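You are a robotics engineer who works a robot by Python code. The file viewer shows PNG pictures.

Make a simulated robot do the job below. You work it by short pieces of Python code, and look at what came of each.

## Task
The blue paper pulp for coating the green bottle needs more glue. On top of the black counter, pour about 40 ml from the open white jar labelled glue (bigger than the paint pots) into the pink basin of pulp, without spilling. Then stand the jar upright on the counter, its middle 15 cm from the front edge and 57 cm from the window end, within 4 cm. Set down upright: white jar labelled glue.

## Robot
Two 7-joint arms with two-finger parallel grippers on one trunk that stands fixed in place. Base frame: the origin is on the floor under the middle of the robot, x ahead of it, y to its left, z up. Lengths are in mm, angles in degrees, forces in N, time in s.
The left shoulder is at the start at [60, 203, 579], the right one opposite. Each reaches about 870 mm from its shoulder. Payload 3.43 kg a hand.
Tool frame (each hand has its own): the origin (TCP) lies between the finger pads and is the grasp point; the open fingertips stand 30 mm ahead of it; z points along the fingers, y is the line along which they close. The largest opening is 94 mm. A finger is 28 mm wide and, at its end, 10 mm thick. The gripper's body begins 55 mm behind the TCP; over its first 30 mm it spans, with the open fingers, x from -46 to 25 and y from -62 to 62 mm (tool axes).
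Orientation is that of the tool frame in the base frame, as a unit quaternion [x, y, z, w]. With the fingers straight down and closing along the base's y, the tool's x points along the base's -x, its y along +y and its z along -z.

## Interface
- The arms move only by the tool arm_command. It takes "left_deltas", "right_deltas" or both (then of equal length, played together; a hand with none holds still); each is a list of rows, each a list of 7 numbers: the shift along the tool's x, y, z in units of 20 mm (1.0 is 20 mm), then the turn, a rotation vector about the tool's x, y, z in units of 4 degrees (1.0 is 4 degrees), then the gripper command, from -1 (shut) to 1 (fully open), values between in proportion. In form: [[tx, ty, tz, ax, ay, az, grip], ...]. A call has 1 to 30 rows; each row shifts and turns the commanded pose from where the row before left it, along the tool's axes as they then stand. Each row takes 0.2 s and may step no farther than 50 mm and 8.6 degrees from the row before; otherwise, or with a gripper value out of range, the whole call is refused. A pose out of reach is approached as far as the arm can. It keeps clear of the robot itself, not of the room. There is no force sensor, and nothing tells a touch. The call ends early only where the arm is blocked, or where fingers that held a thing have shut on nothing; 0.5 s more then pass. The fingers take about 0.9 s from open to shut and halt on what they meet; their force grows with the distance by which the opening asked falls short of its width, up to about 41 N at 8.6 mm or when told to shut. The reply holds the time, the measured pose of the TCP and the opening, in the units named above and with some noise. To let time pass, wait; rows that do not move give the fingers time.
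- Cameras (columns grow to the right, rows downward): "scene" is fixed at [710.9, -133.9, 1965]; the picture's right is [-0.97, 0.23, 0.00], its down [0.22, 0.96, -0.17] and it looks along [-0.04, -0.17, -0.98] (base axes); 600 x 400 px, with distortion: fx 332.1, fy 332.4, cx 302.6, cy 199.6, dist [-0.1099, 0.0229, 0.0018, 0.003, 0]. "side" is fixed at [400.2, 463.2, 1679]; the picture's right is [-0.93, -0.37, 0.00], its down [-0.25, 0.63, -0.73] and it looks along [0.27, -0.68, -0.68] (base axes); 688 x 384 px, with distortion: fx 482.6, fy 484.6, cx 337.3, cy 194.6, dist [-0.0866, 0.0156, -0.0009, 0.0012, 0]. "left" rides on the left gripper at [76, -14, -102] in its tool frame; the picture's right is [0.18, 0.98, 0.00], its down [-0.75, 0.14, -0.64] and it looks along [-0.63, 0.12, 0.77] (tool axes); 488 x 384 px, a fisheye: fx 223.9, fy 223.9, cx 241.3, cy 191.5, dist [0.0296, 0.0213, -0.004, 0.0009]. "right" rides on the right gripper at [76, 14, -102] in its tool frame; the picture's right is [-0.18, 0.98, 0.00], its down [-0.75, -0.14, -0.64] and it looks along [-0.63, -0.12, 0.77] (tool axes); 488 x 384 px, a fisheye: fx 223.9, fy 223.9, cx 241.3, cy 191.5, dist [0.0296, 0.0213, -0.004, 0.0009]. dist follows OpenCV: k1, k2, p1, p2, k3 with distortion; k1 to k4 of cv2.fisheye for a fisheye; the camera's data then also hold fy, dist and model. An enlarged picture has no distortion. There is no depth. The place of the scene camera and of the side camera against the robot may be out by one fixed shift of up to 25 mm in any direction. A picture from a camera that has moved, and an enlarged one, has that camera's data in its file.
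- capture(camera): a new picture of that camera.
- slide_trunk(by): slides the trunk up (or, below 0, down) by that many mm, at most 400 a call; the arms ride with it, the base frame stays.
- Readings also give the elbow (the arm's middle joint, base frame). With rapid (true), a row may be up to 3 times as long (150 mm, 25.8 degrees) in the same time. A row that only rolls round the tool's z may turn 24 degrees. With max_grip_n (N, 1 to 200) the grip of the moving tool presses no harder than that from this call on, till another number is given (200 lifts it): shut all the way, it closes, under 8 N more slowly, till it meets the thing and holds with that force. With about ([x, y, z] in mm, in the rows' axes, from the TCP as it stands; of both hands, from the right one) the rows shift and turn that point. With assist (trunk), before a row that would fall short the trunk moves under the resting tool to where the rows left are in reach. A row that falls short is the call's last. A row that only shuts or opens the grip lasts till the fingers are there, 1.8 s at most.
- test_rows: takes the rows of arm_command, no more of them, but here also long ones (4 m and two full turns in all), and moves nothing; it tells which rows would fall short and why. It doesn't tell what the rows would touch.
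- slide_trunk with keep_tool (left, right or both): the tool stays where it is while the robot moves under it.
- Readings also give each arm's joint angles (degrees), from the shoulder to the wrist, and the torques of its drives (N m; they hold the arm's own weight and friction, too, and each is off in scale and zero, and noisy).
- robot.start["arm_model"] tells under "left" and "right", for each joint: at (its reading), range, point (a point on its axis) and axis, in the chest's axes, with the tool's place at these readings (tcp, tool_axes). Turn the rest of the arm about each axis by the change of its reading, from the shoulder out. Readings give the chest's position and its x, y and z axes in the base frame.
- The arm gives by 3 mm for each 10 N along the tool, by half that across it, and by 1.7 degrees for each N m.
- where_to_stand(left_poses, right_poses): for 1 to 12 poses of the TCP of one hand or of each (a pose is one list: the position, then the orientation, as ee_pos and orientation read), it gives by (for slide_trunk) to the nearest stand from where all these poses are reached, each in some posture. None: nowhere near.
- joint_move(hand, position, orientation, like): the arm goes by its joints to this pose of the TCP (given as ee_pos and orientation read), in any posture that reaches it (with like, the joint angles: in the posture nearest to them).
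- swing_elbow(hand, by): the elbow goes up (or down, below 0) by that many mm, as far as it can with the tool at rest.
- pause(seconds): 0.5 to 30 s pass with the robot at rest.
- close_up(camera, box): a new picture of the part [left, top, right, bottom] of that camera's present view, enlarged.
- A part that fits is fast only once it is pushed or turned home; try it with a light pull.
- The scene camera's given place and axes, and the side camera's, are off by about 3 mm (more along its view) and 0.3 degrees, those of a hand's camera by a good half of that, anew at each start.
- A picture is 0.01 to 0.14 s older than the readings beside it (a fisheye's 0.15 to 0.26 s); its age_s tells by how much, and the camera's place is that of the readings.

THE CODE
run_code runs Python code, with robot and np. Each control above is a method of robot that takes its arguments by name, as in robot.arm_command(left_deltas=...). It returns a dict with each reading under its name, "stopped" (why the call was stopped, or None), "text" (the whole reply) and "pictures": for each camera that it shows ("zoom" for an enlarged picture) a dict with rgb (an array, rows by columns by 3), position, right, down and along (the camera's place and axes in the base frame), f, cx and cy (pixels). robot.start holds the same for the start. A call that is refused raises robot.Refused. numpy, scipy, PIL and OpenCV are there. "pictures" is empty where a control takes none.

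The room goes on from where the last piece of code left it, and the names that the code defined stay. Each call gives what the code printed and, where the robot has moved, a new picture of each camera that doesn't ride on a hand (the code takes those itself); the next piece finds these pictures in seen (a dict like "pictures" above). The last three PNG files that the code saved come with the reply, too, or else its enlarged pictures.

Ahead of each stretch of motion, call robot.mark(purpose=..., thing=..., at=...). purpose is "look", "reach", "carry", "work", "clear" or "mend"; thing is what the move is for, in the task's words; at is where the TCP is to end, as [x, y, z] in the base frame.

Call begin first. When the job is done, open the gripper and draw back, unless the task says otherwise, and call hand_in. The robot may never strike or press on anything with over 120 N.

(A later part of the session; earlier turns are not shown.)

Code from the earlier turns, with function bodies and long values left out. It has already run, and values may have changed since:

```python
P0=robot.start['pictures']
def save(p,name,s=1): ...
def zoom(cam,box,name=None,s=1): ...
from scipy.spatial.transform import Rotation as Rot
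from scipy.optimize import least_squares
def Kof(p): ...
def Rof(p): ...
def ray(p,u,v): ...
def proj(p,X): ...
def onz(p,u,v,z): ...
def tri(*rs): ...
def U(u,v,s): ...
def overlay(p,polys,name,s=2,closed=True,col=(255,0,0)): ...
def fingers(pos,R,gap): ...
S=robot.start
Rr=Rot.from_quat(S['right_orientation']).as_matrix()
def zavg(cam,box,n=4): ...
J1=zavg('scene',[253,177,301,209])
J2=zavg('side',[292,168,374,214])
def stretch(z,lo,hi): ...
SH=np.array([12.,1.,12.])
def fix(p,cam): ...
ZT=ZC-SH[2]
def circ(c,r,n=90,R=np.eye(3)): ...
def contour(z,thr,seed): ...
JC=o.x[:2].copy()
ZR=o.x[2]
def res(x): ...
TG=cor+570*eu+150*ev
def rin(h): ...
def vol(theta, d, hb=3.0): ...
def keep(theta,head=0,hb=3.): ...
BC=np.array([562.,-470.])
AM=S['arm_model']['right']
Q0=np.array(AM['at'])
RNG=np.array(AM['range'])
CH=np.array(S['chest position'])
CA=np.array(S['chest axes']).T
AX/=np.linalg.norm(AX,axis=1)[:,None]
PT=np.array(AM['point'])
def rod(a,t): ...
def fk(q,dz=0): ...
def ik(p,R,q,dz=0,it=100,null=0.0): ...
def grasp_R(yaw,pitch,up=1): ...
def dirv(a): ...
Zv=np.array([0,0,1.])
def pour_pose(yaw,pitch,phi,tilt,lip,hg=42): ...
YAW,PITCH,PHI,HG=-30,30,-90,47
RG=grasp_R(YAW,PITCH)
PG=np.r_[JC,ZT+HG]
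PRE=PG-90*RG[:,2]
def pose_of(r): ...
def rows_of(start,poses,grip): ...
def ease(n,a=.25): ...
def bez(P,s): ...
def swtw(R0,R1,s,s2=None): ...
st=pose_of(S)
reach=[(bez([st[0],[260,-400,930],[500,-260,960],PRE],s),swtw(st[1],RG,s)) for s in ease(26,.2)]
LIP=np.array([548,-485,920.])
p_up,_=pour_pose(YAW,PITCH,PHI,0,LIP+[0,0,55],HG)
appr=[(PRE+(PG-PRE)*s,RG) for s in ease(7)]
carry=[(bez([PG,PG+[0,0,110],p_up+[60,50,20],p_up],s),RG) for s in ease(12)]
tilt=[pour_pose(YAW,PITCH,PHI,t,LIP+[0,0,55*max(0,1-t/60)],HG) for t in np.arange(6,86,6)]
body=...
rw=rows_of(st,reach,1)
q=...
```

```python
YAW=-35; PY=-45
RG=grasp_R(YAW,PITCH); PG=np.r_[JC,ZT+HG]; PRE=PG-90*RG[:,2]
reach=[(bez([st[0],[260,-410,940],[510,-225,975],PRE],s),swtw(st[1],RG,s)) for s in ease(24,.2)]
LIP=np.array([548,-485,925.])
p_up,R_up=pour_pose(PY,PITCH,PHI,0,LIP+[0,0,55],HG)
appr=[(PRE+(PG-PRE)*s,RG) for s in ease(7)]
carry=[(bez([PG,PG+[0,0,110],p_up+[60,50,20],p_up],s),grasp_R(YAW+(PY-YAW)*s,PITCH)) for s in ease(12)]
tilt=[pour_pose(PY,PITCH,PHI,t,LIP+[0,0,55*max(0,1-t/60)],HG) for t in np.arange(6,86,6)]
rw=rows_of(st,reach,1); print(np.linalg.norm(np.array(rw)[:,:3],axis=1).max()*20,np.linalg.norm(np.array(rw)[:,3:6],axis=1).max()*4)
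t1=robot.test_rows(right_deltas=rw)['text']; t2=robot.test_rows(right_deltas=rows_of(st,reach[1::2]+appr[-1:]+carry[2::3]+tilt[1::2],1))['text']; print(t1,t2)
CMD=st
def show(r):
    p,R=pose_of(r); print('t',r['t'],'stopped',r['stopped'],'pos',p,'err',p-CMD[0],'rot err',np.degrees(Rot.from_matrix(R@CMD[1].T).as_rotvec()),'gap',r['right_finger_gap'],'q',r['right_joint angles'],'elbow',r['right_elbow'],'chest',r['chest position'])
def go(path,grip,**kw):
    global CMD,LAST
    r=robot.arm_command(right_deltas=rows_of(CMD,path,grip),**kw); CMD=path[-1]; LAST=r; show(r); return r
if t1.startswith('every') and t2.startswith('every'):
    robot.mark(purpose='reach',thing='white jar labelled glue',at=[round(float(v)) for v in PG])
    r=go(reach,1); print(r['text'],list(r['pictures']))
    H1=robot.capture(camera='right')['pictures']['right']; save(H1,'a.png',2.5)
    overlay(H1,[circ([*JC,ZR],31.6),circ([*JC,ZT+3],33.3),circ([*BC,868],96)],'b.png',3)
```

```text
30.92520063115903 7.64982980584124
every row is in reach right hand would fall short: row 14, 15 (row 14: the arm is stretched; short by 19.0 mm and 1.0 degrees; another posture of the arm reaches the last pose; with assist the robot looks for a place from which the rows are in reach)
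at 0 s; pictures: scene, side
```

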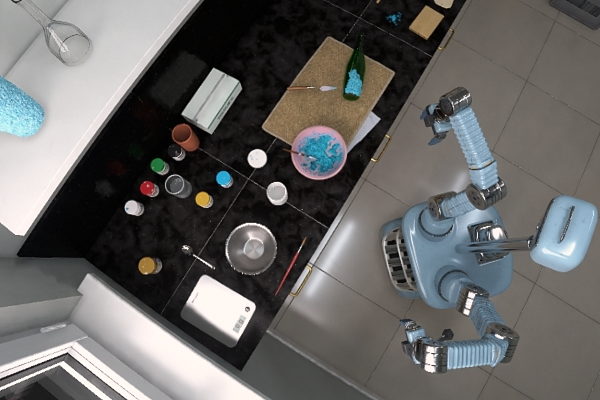

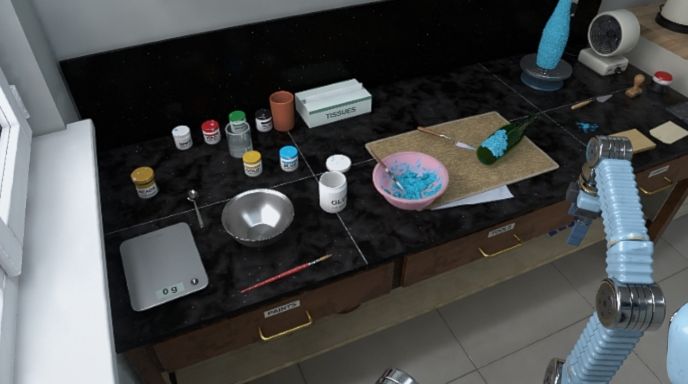

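```python
robot.mark(purpose='reach',thing='white jar labelled glue',at=[round(float(v)) for v in PG])
r=robot.slide_trunk(by=80); CMD=pose_of(r); show(r); st=CMD
reach=[(bez([st[0],[300,-410,945],[510,-225,960],PRE],s),swtw(st[1],RG,s)) for s in ease(24,.2)]
t1=robot.test_rows(right_deltas=rows_of(st,reach,1))['text']; t2=robot.test_rows(right_deltas=rows_of(st,reach[1::2]+appr[-1:]+carry[2::3]+tilt[1::2],1))['text']; print(t1,t2)
if t1.startswith('every') and t2.startswith('every'):
    r=go(reach,1); print(r['text'],list(r['pictures']))
    H1=robot.capture(camera='right')['pictures']['right']; save(H1,'a.png',2.5)
    overlay(H1,[circ([*JC,ZR],31.6),circ([*JC,ZT+3],33.3),circ([*BC,868],96)],'b.png',3)
```

```text
t 1.9 stopped None pos [ 151.1 -474.5  935.8] err [0. 0. 0.] rot err [0. 0. 0.] gap 94.2 q [88.3, -26.5, 15.0, 77.5, 1.1, 108.9, -73.2] elbow [66.7, -199.5, 1003.7] chest [1.5, 0.1, 658.1]
every row is in reach every row is in reach
t 7.9 stopped None pos [ 667.8 -322.1  894.3] err [-1.12 -1.45  3.6 ] rot err [-0.07 -0.26  0.07] gap 94.2 q [125.2, -35.2, 106.9, 74.1, -19.8, 35.5, -139.9] elbow [208.8, -155.8, 968.7] chest [0.7, -0.5, 658.9]
t: 7.9
left_ee_pos: [425.1, 202.9, 936.7]
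left_orientation: [0.0, 1.0, 0.0, -0.001]
left_finger_gap: 94.0
left_joint angles: [-23.0, 11.8, 2.1, 61.4, -20.4, 114.2, 17.9]
left_joint torques: [-3.54, -8.42, 2.28, -5.07, -0.04, -0.01, -0.03]
left_elbow: [158.3, 276.3, 980.8]
right_ee_pos: [667.8, -322.1, 894.3]
right_orientation: [0.825, -0.26, 0.479, 0.15]
right_finger_gap: 94.2
right_joint angles: [125.2, -35.2, 106.9, 74.1, -19.8, 35.5, -139.9]
right_joint torques: [-5.54, 9.85, -2.29, -6.96, -0.46, -0.47, 0.11]
right_elbow: [208.8, -155.8, 968.7]
right joints allow a turn about the tool's z of: [360.0, -40.0]
trunk travel left (down, up): [-214.0, 36.0]
chest position: [0.7, -0.5, 658.9]
chest axes: [[1.0, 0.0, -0.0023], [0.0, 1.0, -0.0002], [0.0023, 0.0002, 1.0]] []
at 8 s; pictures: scene, side, a.png, b.png
```

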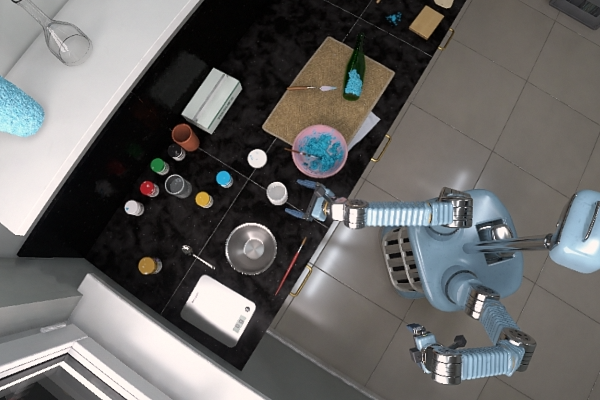

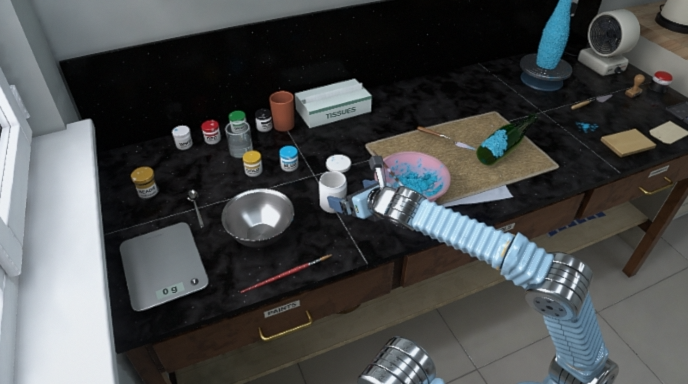

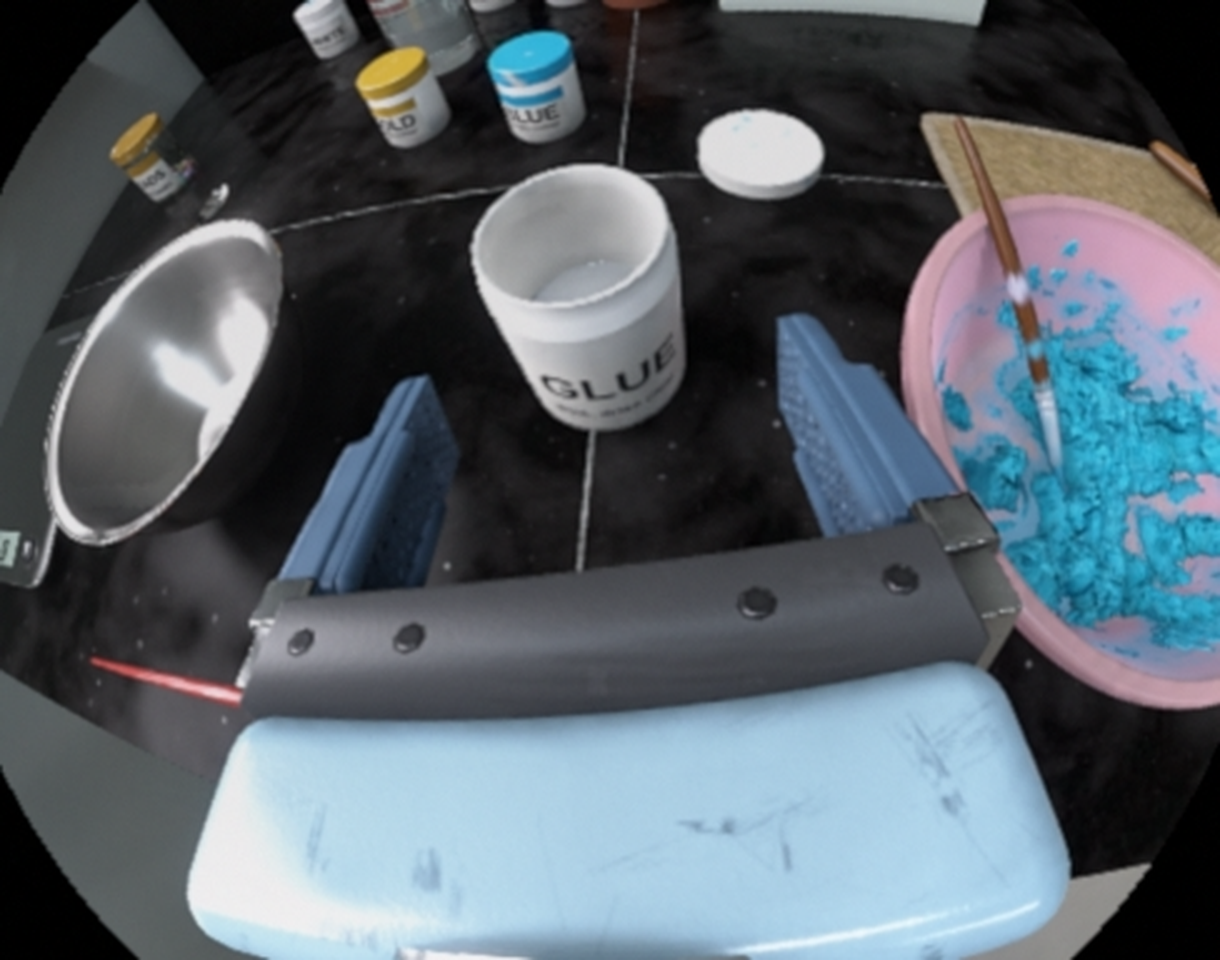

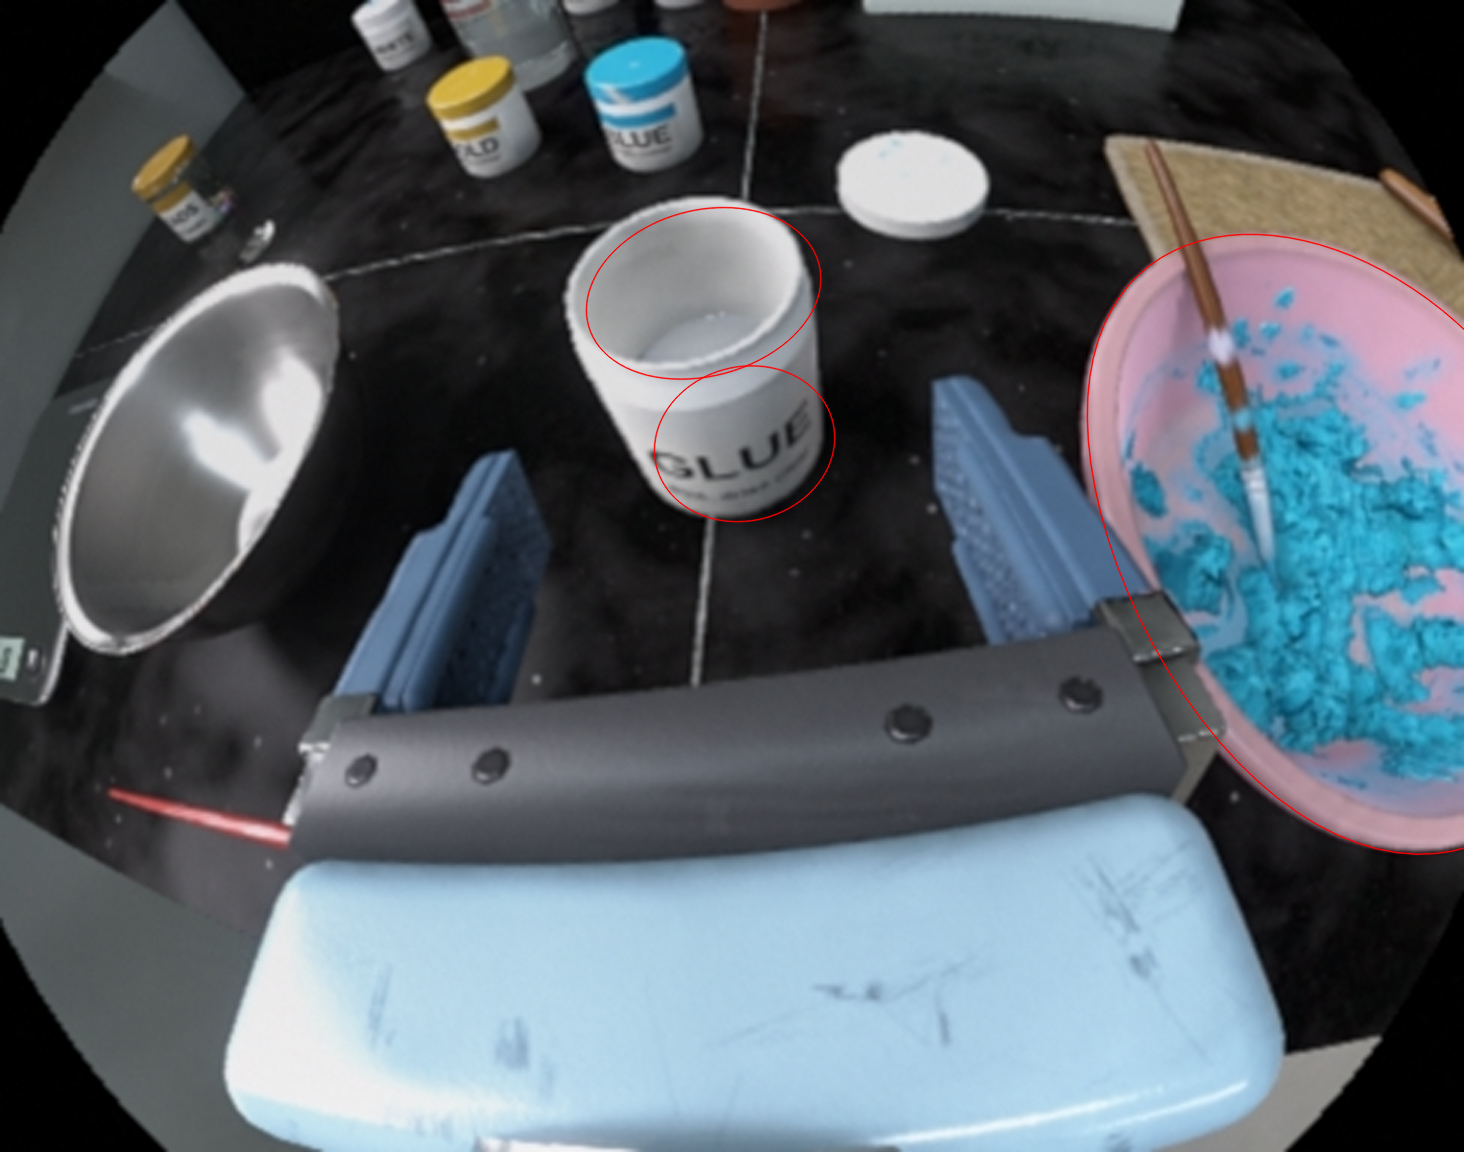

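```python
H1z=zavg('right',[160,55,310,175],2); save(H1z,'a.png',3); print({k:v for k,v in H1z.items() if k not in('rgb','flt')})
rr=robot.capture(camera='right'); print(rr['text'])
p,R=pose_of(LAST)
A1=fix(zavg('scene',[255,170,339,226],1),'scene'); A2=fix(zavg('side',[300,160,420,228],1),'side')
pl=fingers(p,R,94.2)+[circ([*JC,ZR],31.6)]
overlay(A1,pl,'b.png');overlay(A2,pl,'c.png')
```

```text
{'position': array([ 616.4, -303.2, 1010.5]), 'right': array([-0.64, -0.75, -0.16]), 'down': array([-0.68,  0.65, -0.33]), 'along': array([ 0.36, -0.1 , -0.93]), 'f': 622.2, 'cx': 266.0, 'cy': 490.4, 'age_s': 0.21}
taken
at 8 s; pictures: a.png, b.png, c.png
```

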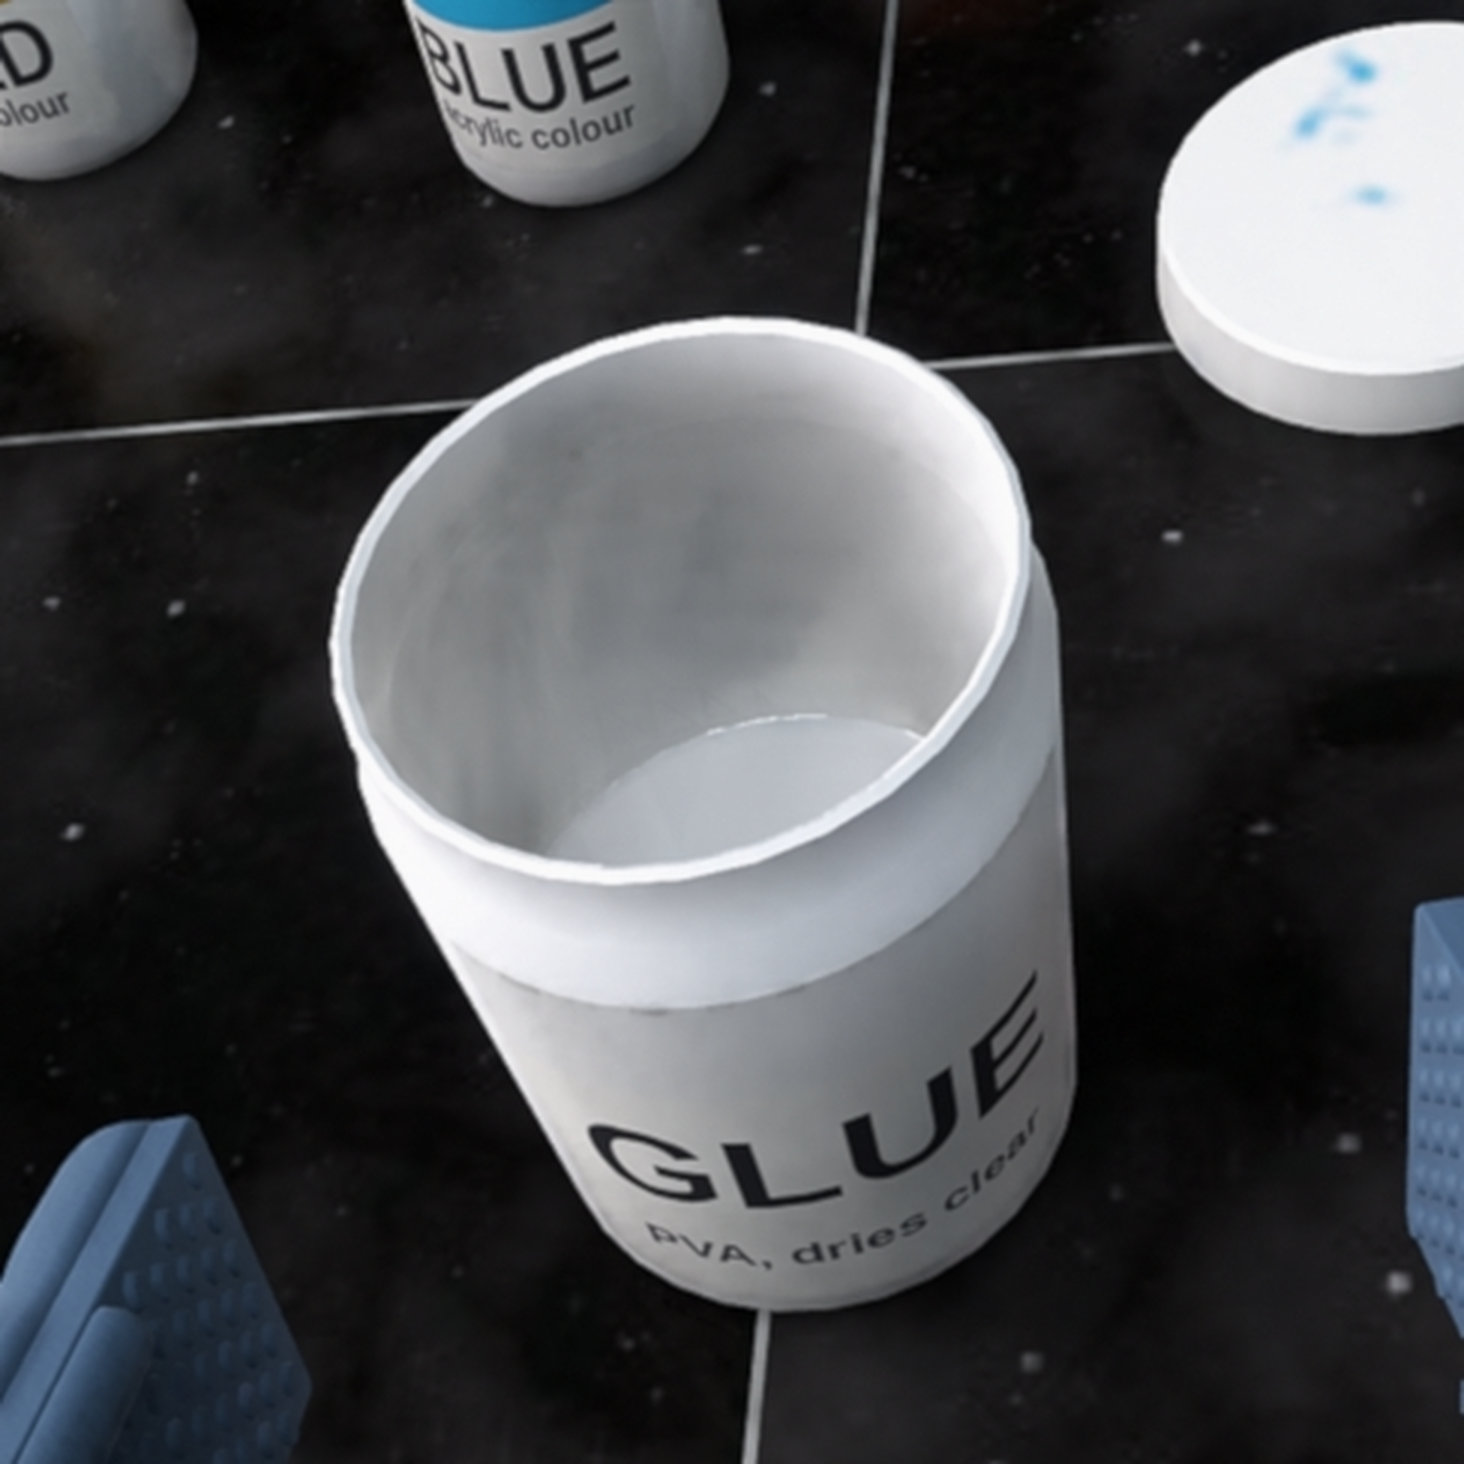

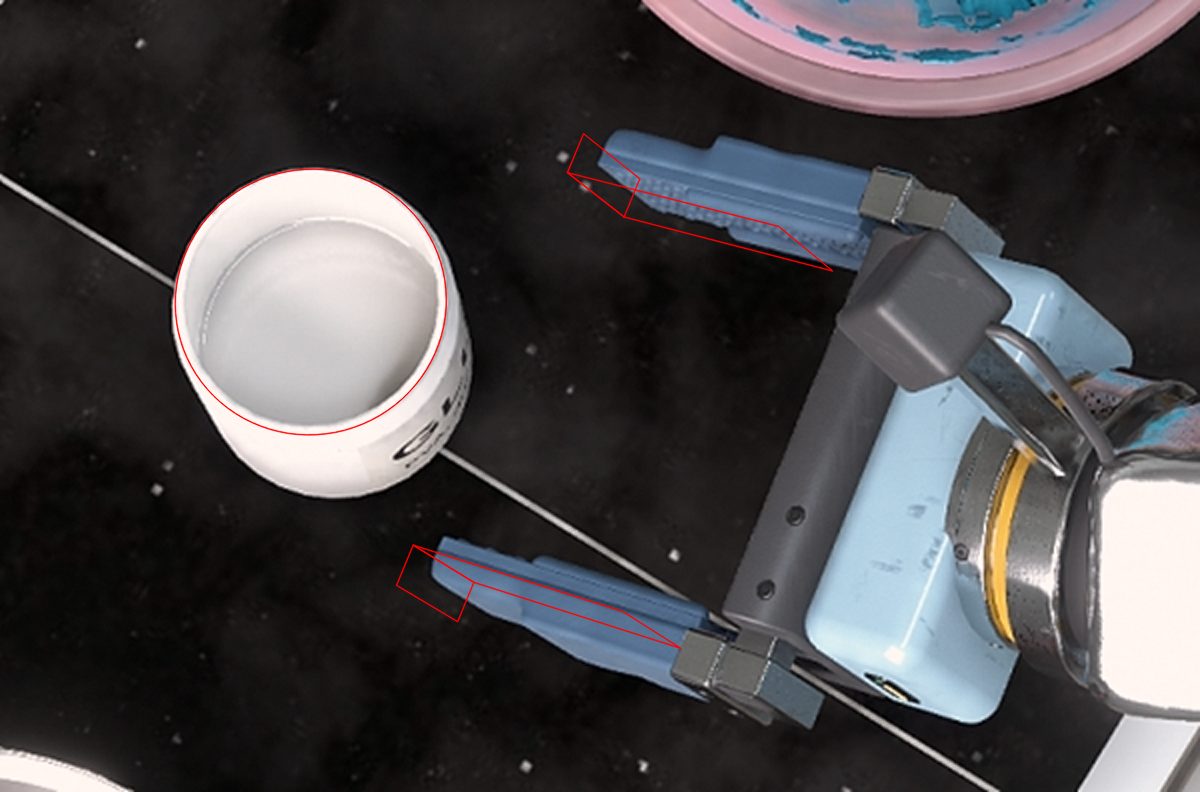

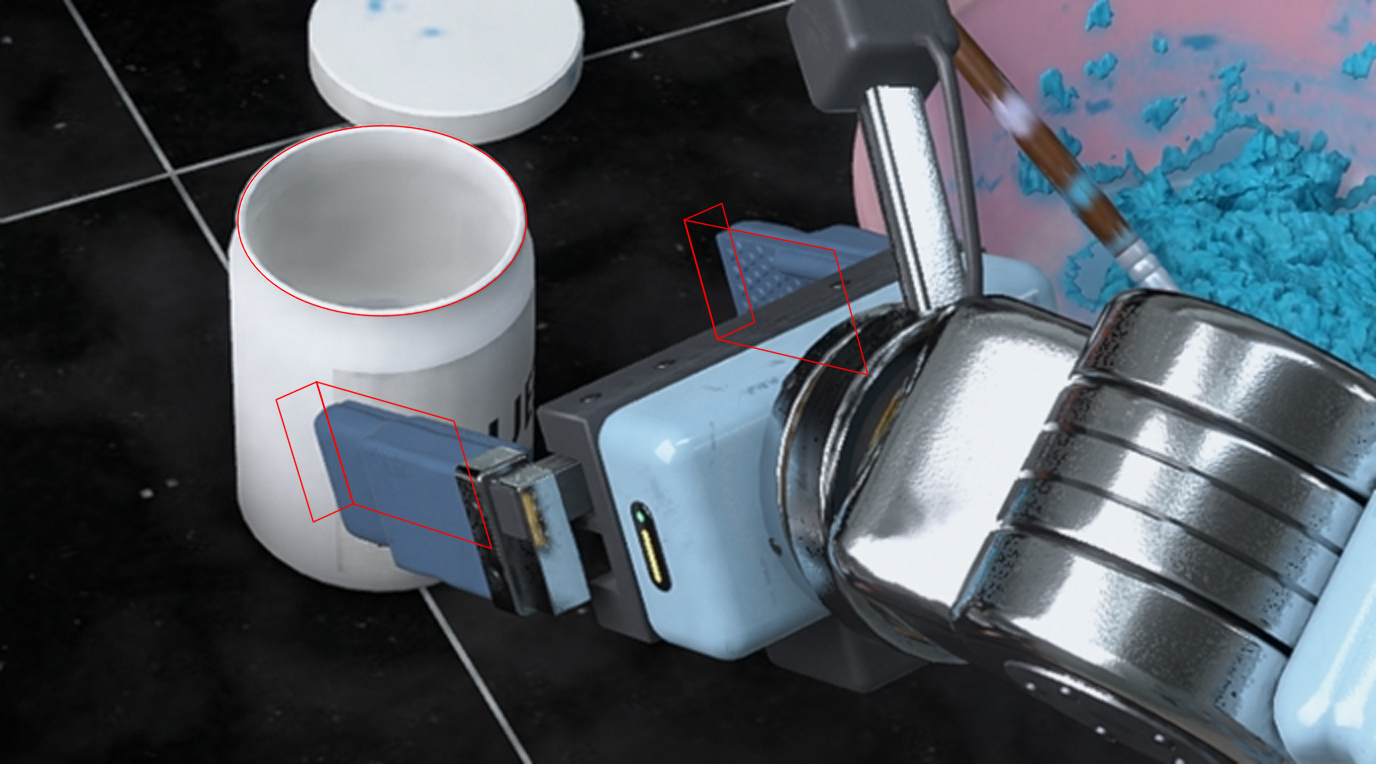

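```python
p,R=pose_of(LAST)
for a,b,t in [((598,163),(716,233),[14,47.1,30]),((443,537),(350,400),[14,-47.1,30])]:
    X,e=tri(ray(A1,*U(*a,2)),ray(A2,*U(*b,2))); print(p+R@t-X,e)
print('cam in tool',R.T@(H1z['position']-p),R.T@(H1['position']-p), Rr.T@(P0['right']['position']-np.array(S['right_ee_pos'])))
ro=[U(*q,3) for q in [(740,317),(860,335),(960,390),(1029,520),(600,343),(480,400),(385,495),(331,650),(620,884),(480,858),(800,842),(930,760)]]
ri=[U(*q,3) for q in [(740,334),(351,645),(1018,535),(620,867),(800,826),(480,841),(600,360)]]
def res(x): return [np.linalg.norm(onz(H1z,*q,x[2])[:2]-x[:2])-31.55 for q in ro]
o=least_squares(res,[*JC,ZR]); print(o.x,o.fun,o.x-[*JC,ZR]); J=o.x
print('inner',np.array([np.linalg.norm(onz(H1z,*q,J[2])[:2]-J[:2]) for q in ri]))
for q in [(440,935),(560,1155),(1064,800),(1075,1040)]:
    o_,d=ray(H1z,*U(*q,3)); print('body r',abs(np.cross(np.r_[J[:2]-o_[:2],0],np.r_[d[:2]/np.linalg.norm(d[:2]),0])[2]))
for h in(0,1,2,3,4): print('bottom',h,np.array([np.linalg.norm(onz(H1z,*U(*q,3),J[2]-83.5+h)[:2]-J[:2]) for q in[(800,1311),(680,1294),(950,1268)]]))
for h in(29,30,31,32,33,34): print('liq',h,np.array([np.linalg.norm(onz(H1z,*U(*q,3),J[2]-83.5+h)[:2]-J[:2]) for q in[(550,848),(620,778),(715,732),(810,715),(915,734)]]))
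```

```text
[7.39 0.96 2.3 ] [0.2, 0.2]
[7.19 0.82 3.62] [0.2, 0.2]
cam in tool [  74.62   13.75 -103.65] [  74.62   13.75 -103.65] [  77.7    13.4  -102.04]
[ 736.14 -362.56  885.39] [-0.   -0.04  0.09  0.04 -0.24  0.19  0.01  0.    0.06  0.01 -0.22  0.09] [3.37 2.79 3.13]
inner [29.42 29.65 30.53 29.93 29.86 30.12 29.17]
body r 33.05838557787003
body r 33.524214768406104
body r 33.430728448880615
body r 33.477362106019605
bottom 0 [32.5  33.77 32.6 ]
bottom 1 [32.95 34.06 33.06]
bottom 2 [33.41 34.36 33.52]
bottom 3 [33.87 34.67 33.97]
bottom 4 [34.33 34.98 34.43]
liq 29 [33.14 33.36 33.23 33.4  32.98]
liq 30 [32.43 32.49 32.3  32.52 32.26]
liq 31 [31.72 31.61 31.37 31.64 31.56]
liq 32 [31.02 30.75 30.44 30.76 30.86]
liq 33 [30.33 29.88 29.51 29.89 30.17]
liq 34 [29.65 29.02 28.58 29.01 29.5 ]
at 8 s; pictures: none, as the robot has not moved
```

```python
D=np.array([4,2.6,2.5]); SH=SH-D; JC=JC+D[:2]; BC=BC+D[:2]; TG=TG+D; ZT+=D[2]; ZR+=D[2]
j1=fix(J1,'scene'); j2=fix(J2,'side')
PG=np.r_[JC,ZT+HG-1.5]-1.0*dirv(YAW)
appr=[(CMD[0]+(PG-CMD[0])*s,RG) for s in ease(7,.35)]
t=robot.test_rows(right_deltas=rows_of(CMD,appr,1))['text']; print(t)
if t.startswith('every'):
    robot.mark(purpose='reach',thing='white jar labelled glue',at=[round(float(v)) for v in PG])
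    r=go(appr+[appr[-1]],[1]*7+[-1],max_grip_n=22); RGR=r
    H2=robot.capture(camera='right')['pictures']['right']; save(H2,'a.png',2.5); print(H2['position'],CMD[0]+CMD[1]@[76,14,-102])
    A1=fix(zavg('scene',[247,170,319,218],1),'scene'); A2=fix(zavg('side',[290,150,410,218],1),'side')
    overlay(A1,[circ([*JC,ZR],31.6)],'b.png');overlay(A2,[circ([*JC,ZR],31.6)],'c.png')
```

```text
right hand would fall short: row 3, 4, 5, 6, 7 (row 3: joint 1 at its end (1 is at the shoulder); short by 6.0 mm and 0.0 degrees; another posture of the arm reaches the last pose; with assist the robot looks for a place from which the rows are in reach)
at 8 s; pictures: scene, side
```

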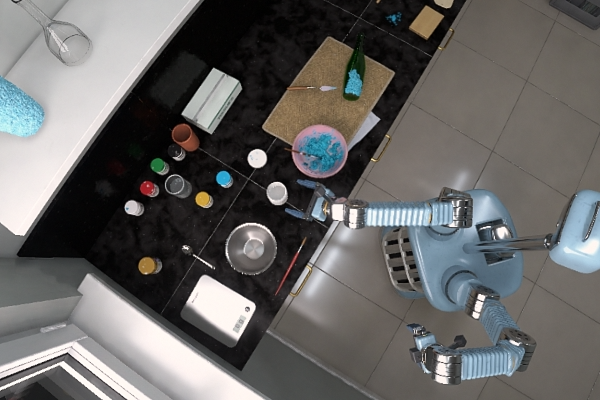

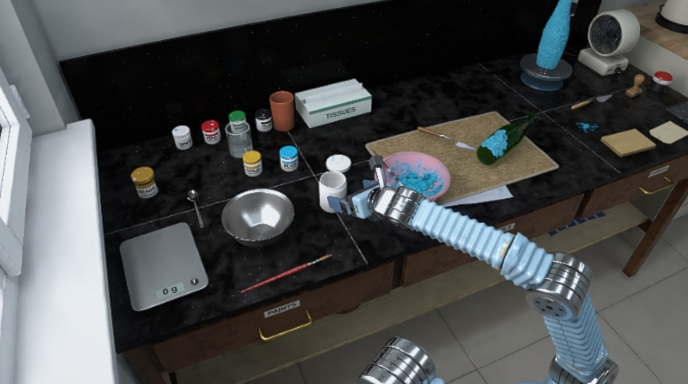

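```python
qn=np.array(LAST['right_joint angles']); DZ=81
print(fk(qn,DZ)[0],fk(qn,DZ)[2][3])
def selfmotion(p,R,q,dz,n=14,step=8):
    global RNG
    keepR=RNG.copy(); RNG=np.array([[-400,400]]*7,float); out=[]
    q,e=ik(p,R,q,dz)
    for sg in(1,-1):
        qq=q.copy();prev=None;L=[]
        for k in range(n):
            pp,RR,pts,axs=fk(qq,dz);Jm=np.r_[np.cross(axs,pp-pts).T/300,axs.T];nv=np.linalg.svd(Jm)[2][-1]
            if prev is None: nv*=sg*np.sign(nv[1])
            elif nv@prev<0: nv=-nv
            prev=nv; qq,e=ik(p,R,qq+nv*step,dz); L.append(np.r_[qq,fk(qq,dz)[2][3]])
        out=L[::-1]+[np.r_[q,fk(q,dz)[2][3]]] if sg==1 else out+L
    RNG=keepR; return np.array(out)
print(selfmotion(CMD[0],RG,qn,DZ,16,14).round())
print(selfmotion(PG,RG,qn,DZ,12,14).round())
for n in(1,2,3,4):
    print(n,robot.test_rows(right_deltas=rows_of(CMD,[(CMD[0]+(PG-CMD[0])*(i+1)/n,RG) for i in range(n)],1))['text'])
```

```text
[ 664.97 -321.41  897.14] [ 207.2  -157.82  967.75]
[[ 212.  -43.  264.   74. -115.   88. -116.  279. -376.  861.]
 [ 210.  -37.  255.   74. -108.   82. -114.  264. -368.  883.]
 [ 207.  -33.  246.   74. -101.   77. -113.  251. -357.  902.]
 [ 203.  -29.  236.   74.  -95.   72. -112.  240. -344.  917.]
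 [ 198.  -26.  225.   74.  -90.   68. -112.  232. -331.  930.]
 [ 191.  -24.  215.   74.  -85.   64. -112.  225. -318.  939.]
 [ 184.  -22.  204.   74.  -81.   61. -112.  220. -305.  947.]
 [ 177.  -21.  193.   74.  -77.   58. -113.  216. -293.  953.]
 [ 170.  -21.  182.   74.  -73.   55. -114.  213. -281.  959.]
 [ 162.  -21.  172.   74.  -69.   52. -115.  210. -269.  963.]
 [ 155.  -22.  161.   74.  -64.   50. -117.  208. -255.  966.]
 [ 148.  -23.  151.   74.  -59.   47. -118.  206. -241.  969.]
 [ 142.  -24.  141.   74.  -53.   44. -121.  205. -226.  971.]
 [ 136.  -27.  131.   74.  -46.   42. -124.  205. -209.  972.]
 [ 132.  -29.  122.   74.  -38.   39. -129.  206. -192.  971.]
 [ 128.  -33.  114.   74.  -29.   37. -134.  209. -174.  969.]
 [ 126.  -36.  108.   74.  -19.   35. -140.  212. -156.  965.]
 [ 125.  -39.  101.   74.   -9.   35. -146.  216. -140.  960.]
 [ 124.  -43.   96.   74.    1.   34. -153.  222. -124.  953.]
 [ 124.  -46.   91.   74.   11.   35. -160.  228. -109.  945.]
 [ 124.  -50.   85.   74.   22.   36. -166.  236.  -94.  935.]
 [ 124.  -54.   80.   74.   32.   38. -173.  244.  -81.  924.]
 [ 126.  -58.   75.   74.   43.   41. -179.  255.  -68.  909.]
 [ 127.  -63.   69.   74.   53.   44. -184.  268.  -57.  893.]
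 [ 129.  -67.   63.   74.   62.   49. -188.  282.  -49.  873.]
 [ 132.  -72.   56.   74.   71.   54. -190.  298.  -44.  851.]
 [ 136.  -76.   49.   74.   80.   60. -192.  315.  -43.  828.]
 [ 140.  -81.   42.   74.   88.   66. -193.  331.  -48.  804.]
 [ 145.  -84.   34.   74.   96.   73. -193.  348.  -58.  781.]
 [ 150.  -87.   26.   74.  104.   79. -192.  363.  -72.  760.]
 [ 155.  -89.   18.   74.  111.   85. -190.  376.  -91.  741.]
 [ 161.  -91.   10.   74.  119.   90. -187.  386. -113.  725.]
 [ 166.  -91.    2.   74.  127.   95. -184.  394. -138.  713.]]
[[ 202.  -41.  235.   60. -103.   68. -118.  294. -346.  868.]
 [ 198.  -38.  225.   60.  -96.   64. -117.  288. -335.  882.]
 [ 193.  -36.  215.   60.  -89.   60. -117.  283. -322.  894.]
 [ 188.  -34.  204.   60.  -83.   56. -117.  279. -309.  904.]
 [ 182.  -33.  193.   60.  -77.   52. -118.  276. -296.  912.]
 [ 177.  -32.  183.   60.  -71.   49. -119.  274. -282.  918.]
 [ 171.  -33.  172.   60.  -64.   46. -121.  273. -269.  923.]
 [ 165.  -33.  162.   60.  -57.   43. -123.  272. -254.  926.]
 [ 160.  -34.  153.   60.  -50.   41. -126.  273. -240.  928.]
 [ 156.  -36.  143.   60.  -41.   38. -130.  274. -225.  929.]
 [ 152.  -38.  135.   60.  -32.   36. -134.  276. -210.  928.]
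 [ 149.  -40.  127.   60.  -23.   35. -139.  279. -196.  925.]
 [ 146.  -43.  120.   60.  -13.   34. -144.  282. -182.  922.]
 [ 145.  -46.  113.   60.   -3.   33. -150.  287. -169.  917.]
 [ 143.  -48.  106.   60.    7.   33. -156.  291. -157.  911.]
 [ 142.  -51.  100.   60.   18.   34. -162.  297. -145.  903.]
 [ 142.  -55.   94.   60.   28.   36. -168.  303. -134.  894.]
 [ 142.  -58.   87.   60.   39.   38. -173.  310. -123.  882.]
 [ 142.  -62.   81.   60.   49.   41. -178.  319. -114.  869.]
 [ 143.  -66.   74.   60.   59.   44. -182.  328. -106.  853.]
 [ 145.  -70.   66.   60.   69.   48. -185.  338. -102.  835.]
 [ 147.  -74.   59.   60.   78.   53. -186.  349. -100.  816.]
 [ 150.  -78.   51.   60.   87.   58. -187.  360. -102.  795.]
 [ 153.  -82.   42.   60.   96.   64. -187.  371. -109.  775.]
 [ 157.  -85.   34.   60.  104.   69. -186.  380. -119.  756.]]
1 right hand would fall short: row 1 (row 1: joint 1 at its end (1 is at the shoulder); short by 61.0 mm and 0.0 degrees; another posture of the arm reaches the last pose; with assist the robot looks for a place from which the rows are in reach)
2 right hand would fall short: row 1, 2 (row 1: joint 1 at its end (1 is at the shoulder); short by 15.0 mm and 0.0 degrees; another posture of the arm reaches the last pose; with assist the robot looks for a place from which the rows are in reach)
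3 right hand would fall short: row 2, 3 (row 2: joint 1 at its end (1 is at the shoulder); short by 28.0 mm and 0.0 degrees; another posture of the arm reaches the last pose; with assist the robot looks for a place from which the rows are in reach)
4 right hand would fall short: row 2, 3, 4 (row 2: joint 1 at its end (1 is at the shoulder); short by 16.0 mm and 0.0 degrees; another posture of the arm reaches the last pose; with assist the robot looks for a place from which the rows are in reach)
at 8 s; pictures: scene, side
```

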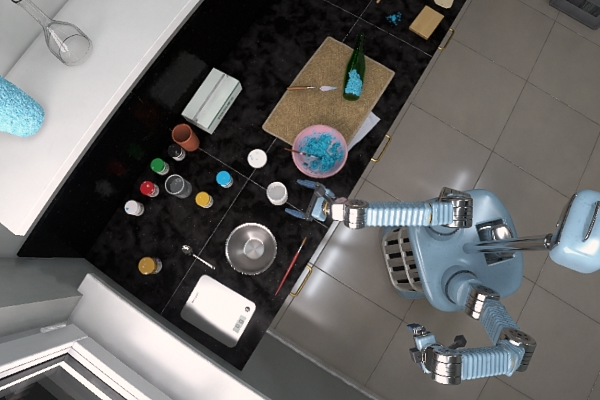

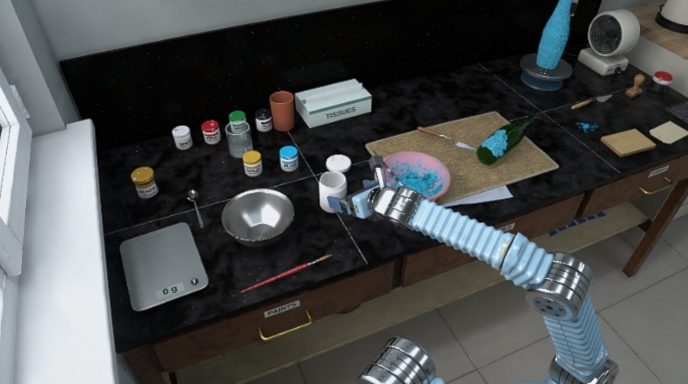

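```python
hand=np.array([[x,y,z] for x in(-25,0,25) for y in(-62,-30,0,30,62) for z in(-55,-85,-120)]+[[-50,y,z] for y in(-22,22) for z in(-70,-115)]+[[x,y,z] for x in(-14,14) for y in(-60,-47,47,60) for z in(30,0,-30)]+[[96,14,-102]])
def dcyl(B,c,r,ztop):
    dr=np.linalg.norm(B[:,:2]-c,axis=1)-r; dz=B[:,2]-ztop
    return np.where((dr<0)&(dz<0),np.maximum(dr,dz),np.hypot(np.maximum(dr,0),np.maximum(dz,0))).min()
def clear(p,R):
    B=hand@R.T+p
    return np.array([dcyl(B,JC,33.5,ZR),dcyl(B,BC,97,875),dcyl(B,np.array([859,-200]),85,870),B[:,2].min()-ZT])
PRE2=PG-90*RG[:,2]
for seed in([-25,22,-19,74,-64,50,-117],[-10,21,2,74,-73,55,-114],[4,22,24,74,-81,61,-112],[18,26,45,74,-90,68,-112],[27,33,66,74,-101,77,-113]):
    qe,e=ik(PRE2,RG,seed,DZ); print(qe.round(),e)
    for s in [0,.05,.1,.2,.35,.5,.65,.8,.9,.95,1]:
        q=qn+(qe-qn)*s; p,R,pts,_=fk(q,DZ)
        print('  ',s,p.round(),round(np.linalg.norm(p-PRE2)),R[:,2].round(2),'elbow',pts[3].round(),clear(p,R).round())
```

```text
[ -25.   22.  -19.   73.  -63.   50. -117.] 1.6368844109955893e-06
   0 [ 665. -321.  897.] 10 [ 0.71 -0.49 -0.49] elbow [ 207. -158.  968.] [32. 21. 80. 69.]
   0.05 [ 641. -322.  949.] 65 [ 0.75 -0.5  -0.43] elbow [ 179. -160.  980.] [ 65.  46. 116. 120.]
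   0.1 [ 614. -328.  993.] 117 [ 0.77 -0.51 -0.38] elbow [ 153. -166.  989.] [109.  88. 163. 162.]
   0.2 [ 563. -354. 1055.] 200 [ 0.8  -0.51 -0.3 ] elbow [ 108. -190. 1001.] [184. 147. 251. 220.]
   0.35 [ 515. -412. 1084.] 266 [ 0.82 -0.5  -0.28] elbow [  69. -244. 1002.] [237. 168. 329. 242.]
   0.5 [ 519. -460. 1052.] 263 [ 0.81 -0.46 -0.35] elbow [  71. -297.  991.] [218. 130. 331. 204.]
   0.65 [ 565. -466.  989.] 208 [ 0.78 -0.42 -0.46] elbow [ 108. -327.  978.] [142.  66. 271. 140.]
   0.8 [ 621. -425.  927.] 124 [ 0.74 -0.42 -0.53] elbow [ 159. -321.  968.] [ 44.   9. 181.  83.]
   0.9 [ 652. -376.  900.] 63 [ 0.71 -0.45 -0.54] elbow [ 191. -294.  965.] [  8. -11. 122.  63.]
   0.95 [ 664. -348.  893.] 32 [ 0.71 -0.47 -0.53] elbow [ 203. -275.  965.] [ 9.  2. 96. 60.]
   1 [ 672. -317.  892.] 0 [ 0.71 -0.5  -0.5 ] elbow [ 211. -253.  965.] [32. 27. 70. 63.]
[ -11.   22.    3.   73.  -73.   56. -114.] 2.536922823564373e-06
   0 [ 665. -321.  897.] 10 [ 0.71 -0.49 -0.49] elbow [ 207. -158.  968.] [32. 21. 80. 69.]
   0.05 [ 643. -321.  944.] 60 [ 0.74 -0.5  -0.44] elbow [ 181. -160.  979.] [ 62.  42. 111. 115.]
   0.1 [ 619. -325.  984.] 107 [ 0.77 -0.51 -0.39] elbow [ 157. -167.  988.] [100.  80. 153. 154.]
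   0.2 [ 573. -345. 1043.] 183 [ 0.79 -0.51 -0.33] elbow [ 115. -189. 1000.] [169. 136. 233. 210.]
   0.35 [ 526. -393. 1077.] 248 [ 0.81 -0.51 -0.3 ] elbow [  76. -238. 1002.] [222. 164. 308. 237.]
   0.5 [ 523. -438. 1057.] 253 [ 0.8  -0.48 -0.35] elbow [  74. -290.  993.] [213. 139. 318. 212.]
   0.65 [ 559. -450. 1005.] 208 [ 0.78 -0.45 -0.44] elbow [ 104. -325.  979.] [151.  85. 271. 159.]
   0.8 [ 613. -418.  946.] 129 [ 0.74 -0.44 -0.51] elbow [ 153. -329.  967.] [ 61.  30. 188. 103.]
   0.9 [ 646. -374.  913.] 66 [ 0.72 -0.46 -0.53] elbow [ 188. -311.  961.] [ 16.   3. 127.  76.]
   0.95 [ 660. -347.  901.] 33 [ 0.71 -0.48 -0.52] elbow [ 203. -297.  959.] [17.  0. 98. 68.]
   1 [ 672. -317.  892.] 0 [ 0.71 -0.5  -0.5 ] elbow [ 216. -279.  957.] [32. 27. 70. 63.]
[   4.   23.   24.   73.  -81.   61. -113.] 1.5446921800915969e-06
   0 [ 665. -321.  897.] 10 [ 0.71 -0.49 -0.49] elbow [ 207. -158.  968.] [32. 21. 80. 69.]
   0.05 [ 644. -320.  939.] 55 [ 0.74 -0.5  -0.45] elbow [ 183. -162.  979.] [ 59.  38. 107. 110.]
   0.1 [ 623. -323.  975.] 97 [ 0.76 -0.51 -0.41] elbow [ 161. -168.  987.] [ 92.  72. 144. 146.]
   0.2 [ 581. -339. 1030.] 167 [ 0.78 -0.51 -0.35] elbow [ 121. -191.  998.] [154. 124. 215. 198.]
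   0.35 [ 537. -380. 1066.] 229 [ 0.8  -0.51 -0.33] elbow [  85. -238. 1002.] [204. 154. 286. 228.]
   0.5 [ 529. -420. 1054.] 239 [ 0.79 -0.49 -0.36] elbow [  80. -289.  993.] [201. 138. 301. 212.]
   0.65 [ 558. -435. 1011.] 202 [ 0.77 -0.47 -0.43] elbow [ 106. -327.  978.] [150.  94. 264. 168.]
   0.8 [ 608. -410.  956.] 130 [ 0.74 -0.46 -0.5 ] elbow [ 154. -339.  962.] [ 70.  42. 190. 116.]
   0.9 [ 642. -372.  921.] 68 [ 0.72 -0.47 -0.52] elbow [ 190. -328.  953.] [ 24.  12. 130.  85.]
   0.95 [ 658. -346.  905.] 35 [ 0.71 -0.48 -0.51] elbow [ 207. -318.  949.] [ 22.  -1. 100.  73.]
   1 [ 672. -317.  892.] 0 [ 0.71 -0.5  -0.5 ] elbow [ 224. -303.  946.] [32. 27. 70. 63.]
[  17.   27.   45.   73.  -91.   68. -112.] 3.212611967693548e-06
   0 [ 665. -321.  897.] 10 [ 0.71 -0.49 -0.49] elbow [ 207. -158.  968.] [32. 21. 80. 69.]
   0.05 [ 646. -320.  935.] 51 [ 0.74 -0.5  -0.46] elbow [ 185. -163.  978.] [ 57.  34. 105. 106.]
   0.1 [ 626. -322.  968.] 89 [ 0.75 -0.5  -0.43] elbow [ 163. -171.  987.] [ 86.  65. 137. 138.]
   0.2 [ 587. -335. 1018.] 153 [ 0.77 -0.51 -0.38] elbow [ 127. -195.  998.] [140. 112. 201. 186.]
   0.35 [ 545. -371. 1053.] 212 [ 0.79 -0.5  -0.36] elbow [  92. -243. 1000.] [187. 144. 266. 217.]
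   0.5 [ 536. -407. 1046.] 224 [ 0.78 -0.49 -0.39] elbow [  87. -295.  991.] [187. 133. 284. 207.]
   0.65 [ 560. -423. 1010.] 194 [ 0.76 -0.48 -0.44] elbow [ 112. -335.  974.] [144.  96. 255. 170.]
   0.8 [ 606. -404.  959.] 128 [ 0.73 -0.47 -0.5 ] elbow [ 160. -353.  953.] [ 72.  48. 188. 121.]
   0.9 [ 640. -369.  924.] 69 [ 0.71 -0.48 -0.51] elbow [ 198. -348.  940.] [ 27.  16. 131.  90.]
   0.95 [ 657. -345.  907.] 36 [ 0.71 -0.49 -0.51] elbow [ 217. -340.  934.] [ 24.   2. 101.  76.]
   1 [ 672. -317.  892.] 0 [ 0.71 -0.5  -0.5 ] elbow [ 236. -329.  928.] [32. 27. 70. 63.]
[  26.   33.   65.   73. -102.   77. -113.] 1.956436223061023e-06
   0 [ 665. -321.  897.] 10 [ 0.71 -0.49 -0.49] elbow [ 207. -158.  968.] [32. 21. 80. 69.]
   0.05 [ 646. -319.  932.] 48 [ 0.73 -0.5  -0.47] elbow [ 185. -165.  978.] [ 56.  31. 103. 103.]
   0.1 [ 627. -321.  962.] 84 [ 0.75 -0.5  -0.44] elbow [ 164. -176.  987.] [ 82.  59. 133. 133.]
   0.2 [ 589. -333. 1009.] 144 [ 0.77 -0.5  -0.41] elbow [ 129. -203.  997.] [132. 104. 192. 178.]
   0.35 [ 550. -366. 1042.] 200 [ 0.78 -0.5  -0.39] elbow [  97. -255.  998.] [175. 135. 254. 209.]
   0.5 [ 540. -401. 1038.] 214 [ 0.77 -0.49 -0.41] elbow [  94. -310.  986.] [176. 128. 273. 202.]
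   0.65 [ 561. -418. 1006.] 189 [ 0.75 -0.48 -0.46] elbow [ 121. -354.  964.] [138.  95. 249. 169.]
   0.8 [ 605. -402.  959.] 127 [ 0.72 -0.48 -0.5 ] elbow [ 172. -375.  937.] [ 71.  49. 187. 123.]
   0.9 [ 640. -369.  925.] 69 [ 0.71 -0.48 -0.51] elbow [ 213. -372.  918.] [ 28.  18. 131.  92.]
   0.95 [ 657. -345.  908.] 36 [ 0.71 -0.49 -0.51] elbow [ 234. -365.  909.] [ 24.   4. 101.  77.]
   1 [ 672. -317.  892.] 0 [ 0.71 -0.5  -0.5 ] elbow [ 255. -354.  900.] [32. 27. 70. 63.]
at 8 s; pictures: none, as the robot has not moved
```

```python
p0=fk(qn,DZ)[0]; off=CMD[0]+[0,0,2]-p0; out=[]
for back in(0,20,40,60):
  for up in(40,60,80):
    for lat in(0,-20):
      for seed in([4,22,24,74,-81,61,-112],[18,26,45,74,-90,68,-112],[35,28,65,74,-97,75,-113]):
        E=PRE2-back*dirv(YAW)+up*Zv+lat*dirv(YAW+90)
        qe,e=ik(E,RG,seed,DZ); Ps=[];C=[]
        for s in np.linspace(0,1,41):
            p,R,_,_=fk(qn+(qe-qn)*s,DZ);Ps.append(p);C.append(clear(p,R).min())
        Ps=np.array(Ps); u=(E-p0); tt=np.clip((Ps-p0)@u/(u@u),0,1); tube=np.linalg.norm(Ps-p0-tt[:,None]*u,axis=1).max()
        tube2=np.linalg.norm(Ps-p0-np.linspace(0,1,41)[:,None]*u,axis=1).max()
        L=np.linalg.norm(np.diff(Ps,axis=0),axis=1).sum()+np.linalg.norm(E-PG)
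        out.append([back,up,lat,L,tube,tube2,min(C[4:]),*qe])
out=np.array(out); ok=out[(out[:,4]<185)&(out[:,6]>40)]; print(ok[np.argsort(ok[:,3])][:25].round())
```

```text
[[  60.   60.  -20.  545.  134.  165.   52.   27.   24.   69.   75.  -94.   82. -115.]
 [  40.   60.  -20.  566.  152.  181.   50.   26.   26.   67.   71.  -95.   81. -118.]
 [  60.   60.  -20.  575.  147.  179.   52.   17.   18.   49.   75.  -84.   74. -115.]
 [  60.   80.  -20.  578.  136.  173.   58.   24.   25.   68.   71.  -94.   84. -119.]
 [  60.   60.    0.  580.  157.  180.   58.   22.   27.   67.   73.  -96.   84. -115.]
 [  40.   60.  -20.  592.  163.  193.   50.   16.   20.   48.   71.  -85.   73. -117.]
 [  20.   60.  -20.  592.  172.  198.   50.   24.   29.   66.   67.  -97.   80. -120.]
 [  40.   60.    0.  601.  174.  196.   56.   21.   29.   66.   68.  -98.   83. -118.]
 [  40.   80.  -20.  603.  154.  190.   64.   22.   27.   67.   66.  -96.   83. -121.]
 [  60.   80.  -20.  604.  146.  185.   64.   14.   19.   49.   71.  -84.   76. -119.]
 [  60.   60.    0.  605.  167.  191.   57.   13.   21.   48.   73.  -87.   76. -115.]
 [  60.   80.    0.  614.  158.  189.   63.   19.   28.   66.   68.  -97.   86. -119.]
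 [  20.   60.  -20.  615.  181.  208.   50.   15.   23.   47.   67.  -86.   73. -120.]
 [  40.   60.    0.  623.  184.  205.   55.   12.   23.   47.   68.  -88.   76. -117.]
 [  60.   60.  -20.  624.  166.  199.   52.    1.   14.   27.   75.  -77.   68. -116.]
 [  40.   80.  -20.  625.  164.  200.   68.   14.   22.   48.   66.  -86.   76. -121.]
 [  20.   80.  -20.  633.  175.  207.   69.   20.   30.   66.   62.  -98.   82. -124.]
 [  60.   80.    0.  636.  168.  198.   68.   10.   22.   48.   68.  -87.   79. -118.]
 [  40.   60.  -20.  637.  181.  211.   50.    2.   17.   26.   71.  -77.   67. -118.]
 [  40.   80.    0.  639.  177.  205.   69.   17.   30.   65.   63.  -98.   85. -121.]
 [  60.   60.    0.  648.  185.  209.   56.   -1.   17.   27.   73.  -78.   70. -116.]
 [  60.   80.  -20.  649.  164.  204.   71.   -0.   16.   27.   71.  -76.   71. -120.]
 [  20.   80.  -20.  652.  183.  216.   70.   13.   24.   47.   62.  -87.   75. -124.]
 [  40.   80.    0.  658.  185.  213.   73.   10.   25.   47.   63.  -88.   78. -121.]
 [  40.   80.  -20.  666.  180.  216.   70.    0.   18.   27.   66.  -76.   70. -122.]]
at 8 s; pictures: none, as the robot has not moved
```

```python
E=PRE2-60*dirv(YAW)+62*Zv-18*dirv(YAW+90)
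qe,e=ik(E,RG,[27,24,69,75,-94,82,-115],DZ)
robot.mark(purpose='reach',thing='white jar labelled glue',at=[round(float(v)) for v in PG])
r=robot.joint_move(hand='right',position=[float(v) for v in E],orientation=[float(v) for v in Rot.from_matrix(RG).as_quat()],like=[float(v) for v in qe])
CMD=(E,RG); LAST=r; show(r); print(r['text'][:300])
appr=[(bez([E,PG-125*RG[:,2]+15*Zv,PG-75*RG[:,2],PG],s),RG) for s in ease(11,.35)]
for p,R in appr: print(p.round(),(RG.T@(p-PG)).round(),clear(p,R).round())
print(robot.test_rows(right_deltas=rows_of(CMD,appr,1))['text'])
```

```text
t 11.4 stopped None pos [ 612.2 -298.6  953.7] err [-0.42 -0.8   0.  ] rot err [-0.14  0.03  0.1 ] gap 94.2 q [24.9, 22.1, 64.3, 75.0, -91.3, 79.8, -115.5] elbow [203.9, -339.2, 941.4] chest [0.7, -0.8, 658.8]
t: 11.4
left_ee_pos: [425.1, 202.5, 936.8]
left_orientation: [0.0, 1.0, 0.0, -0.001]
left_finger_gap: 94.0
left_joint angles: [-23.0, 11.8, 2.1, 61.4, -20.4, 114.2, 17.9]
left_joint torques: [-3.72, -7.73, 2.2, -5.2, -0.02, 0.06, 0.01]
left_elbow: [158.3, 276.3, 980.8]
right_ee_pos: [612.2, -298.6, 
[ 615. -298.  951.] [  23.   17. -170.] [ 97.  52. 130. 123.]
[ 622. -299.  945.] [  21.   13. -161.] [ 89.  46. 121. 117.]
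[ 633. -302.  935.] [  17.    9. -147.] [ 77.  38. 109. 107.]
[ 646. -306.  923.] [  13.    6. -129.] [62. 30. 95. 95.]
[ 660. -313.  910.] [  10.    3. -110.] [45. 25. 83. 82.]
[ 675. -321.  896.] [  6.   2. -89.] [30. 27. 72. 68.]
[ 690. -331.  883.] [  3.   1. -66.] [19. 27. 63. 54.]
[ 706. -342.  869.] [  1.   0. -42.] [14. 26. 59. 41.]
[ 721. -352.  857.] [  0.   0. -21.] [13. 25. 59. 29.]
[ 732. -359.  849.] [ 0.  0. -5.] [14. 25. 59. 21.]
[ 736. -362.  847.] [0. 0. 0.] [11. 25. 58. 18.]
every row is in reach
at 12 s; pictures: scene, side
```

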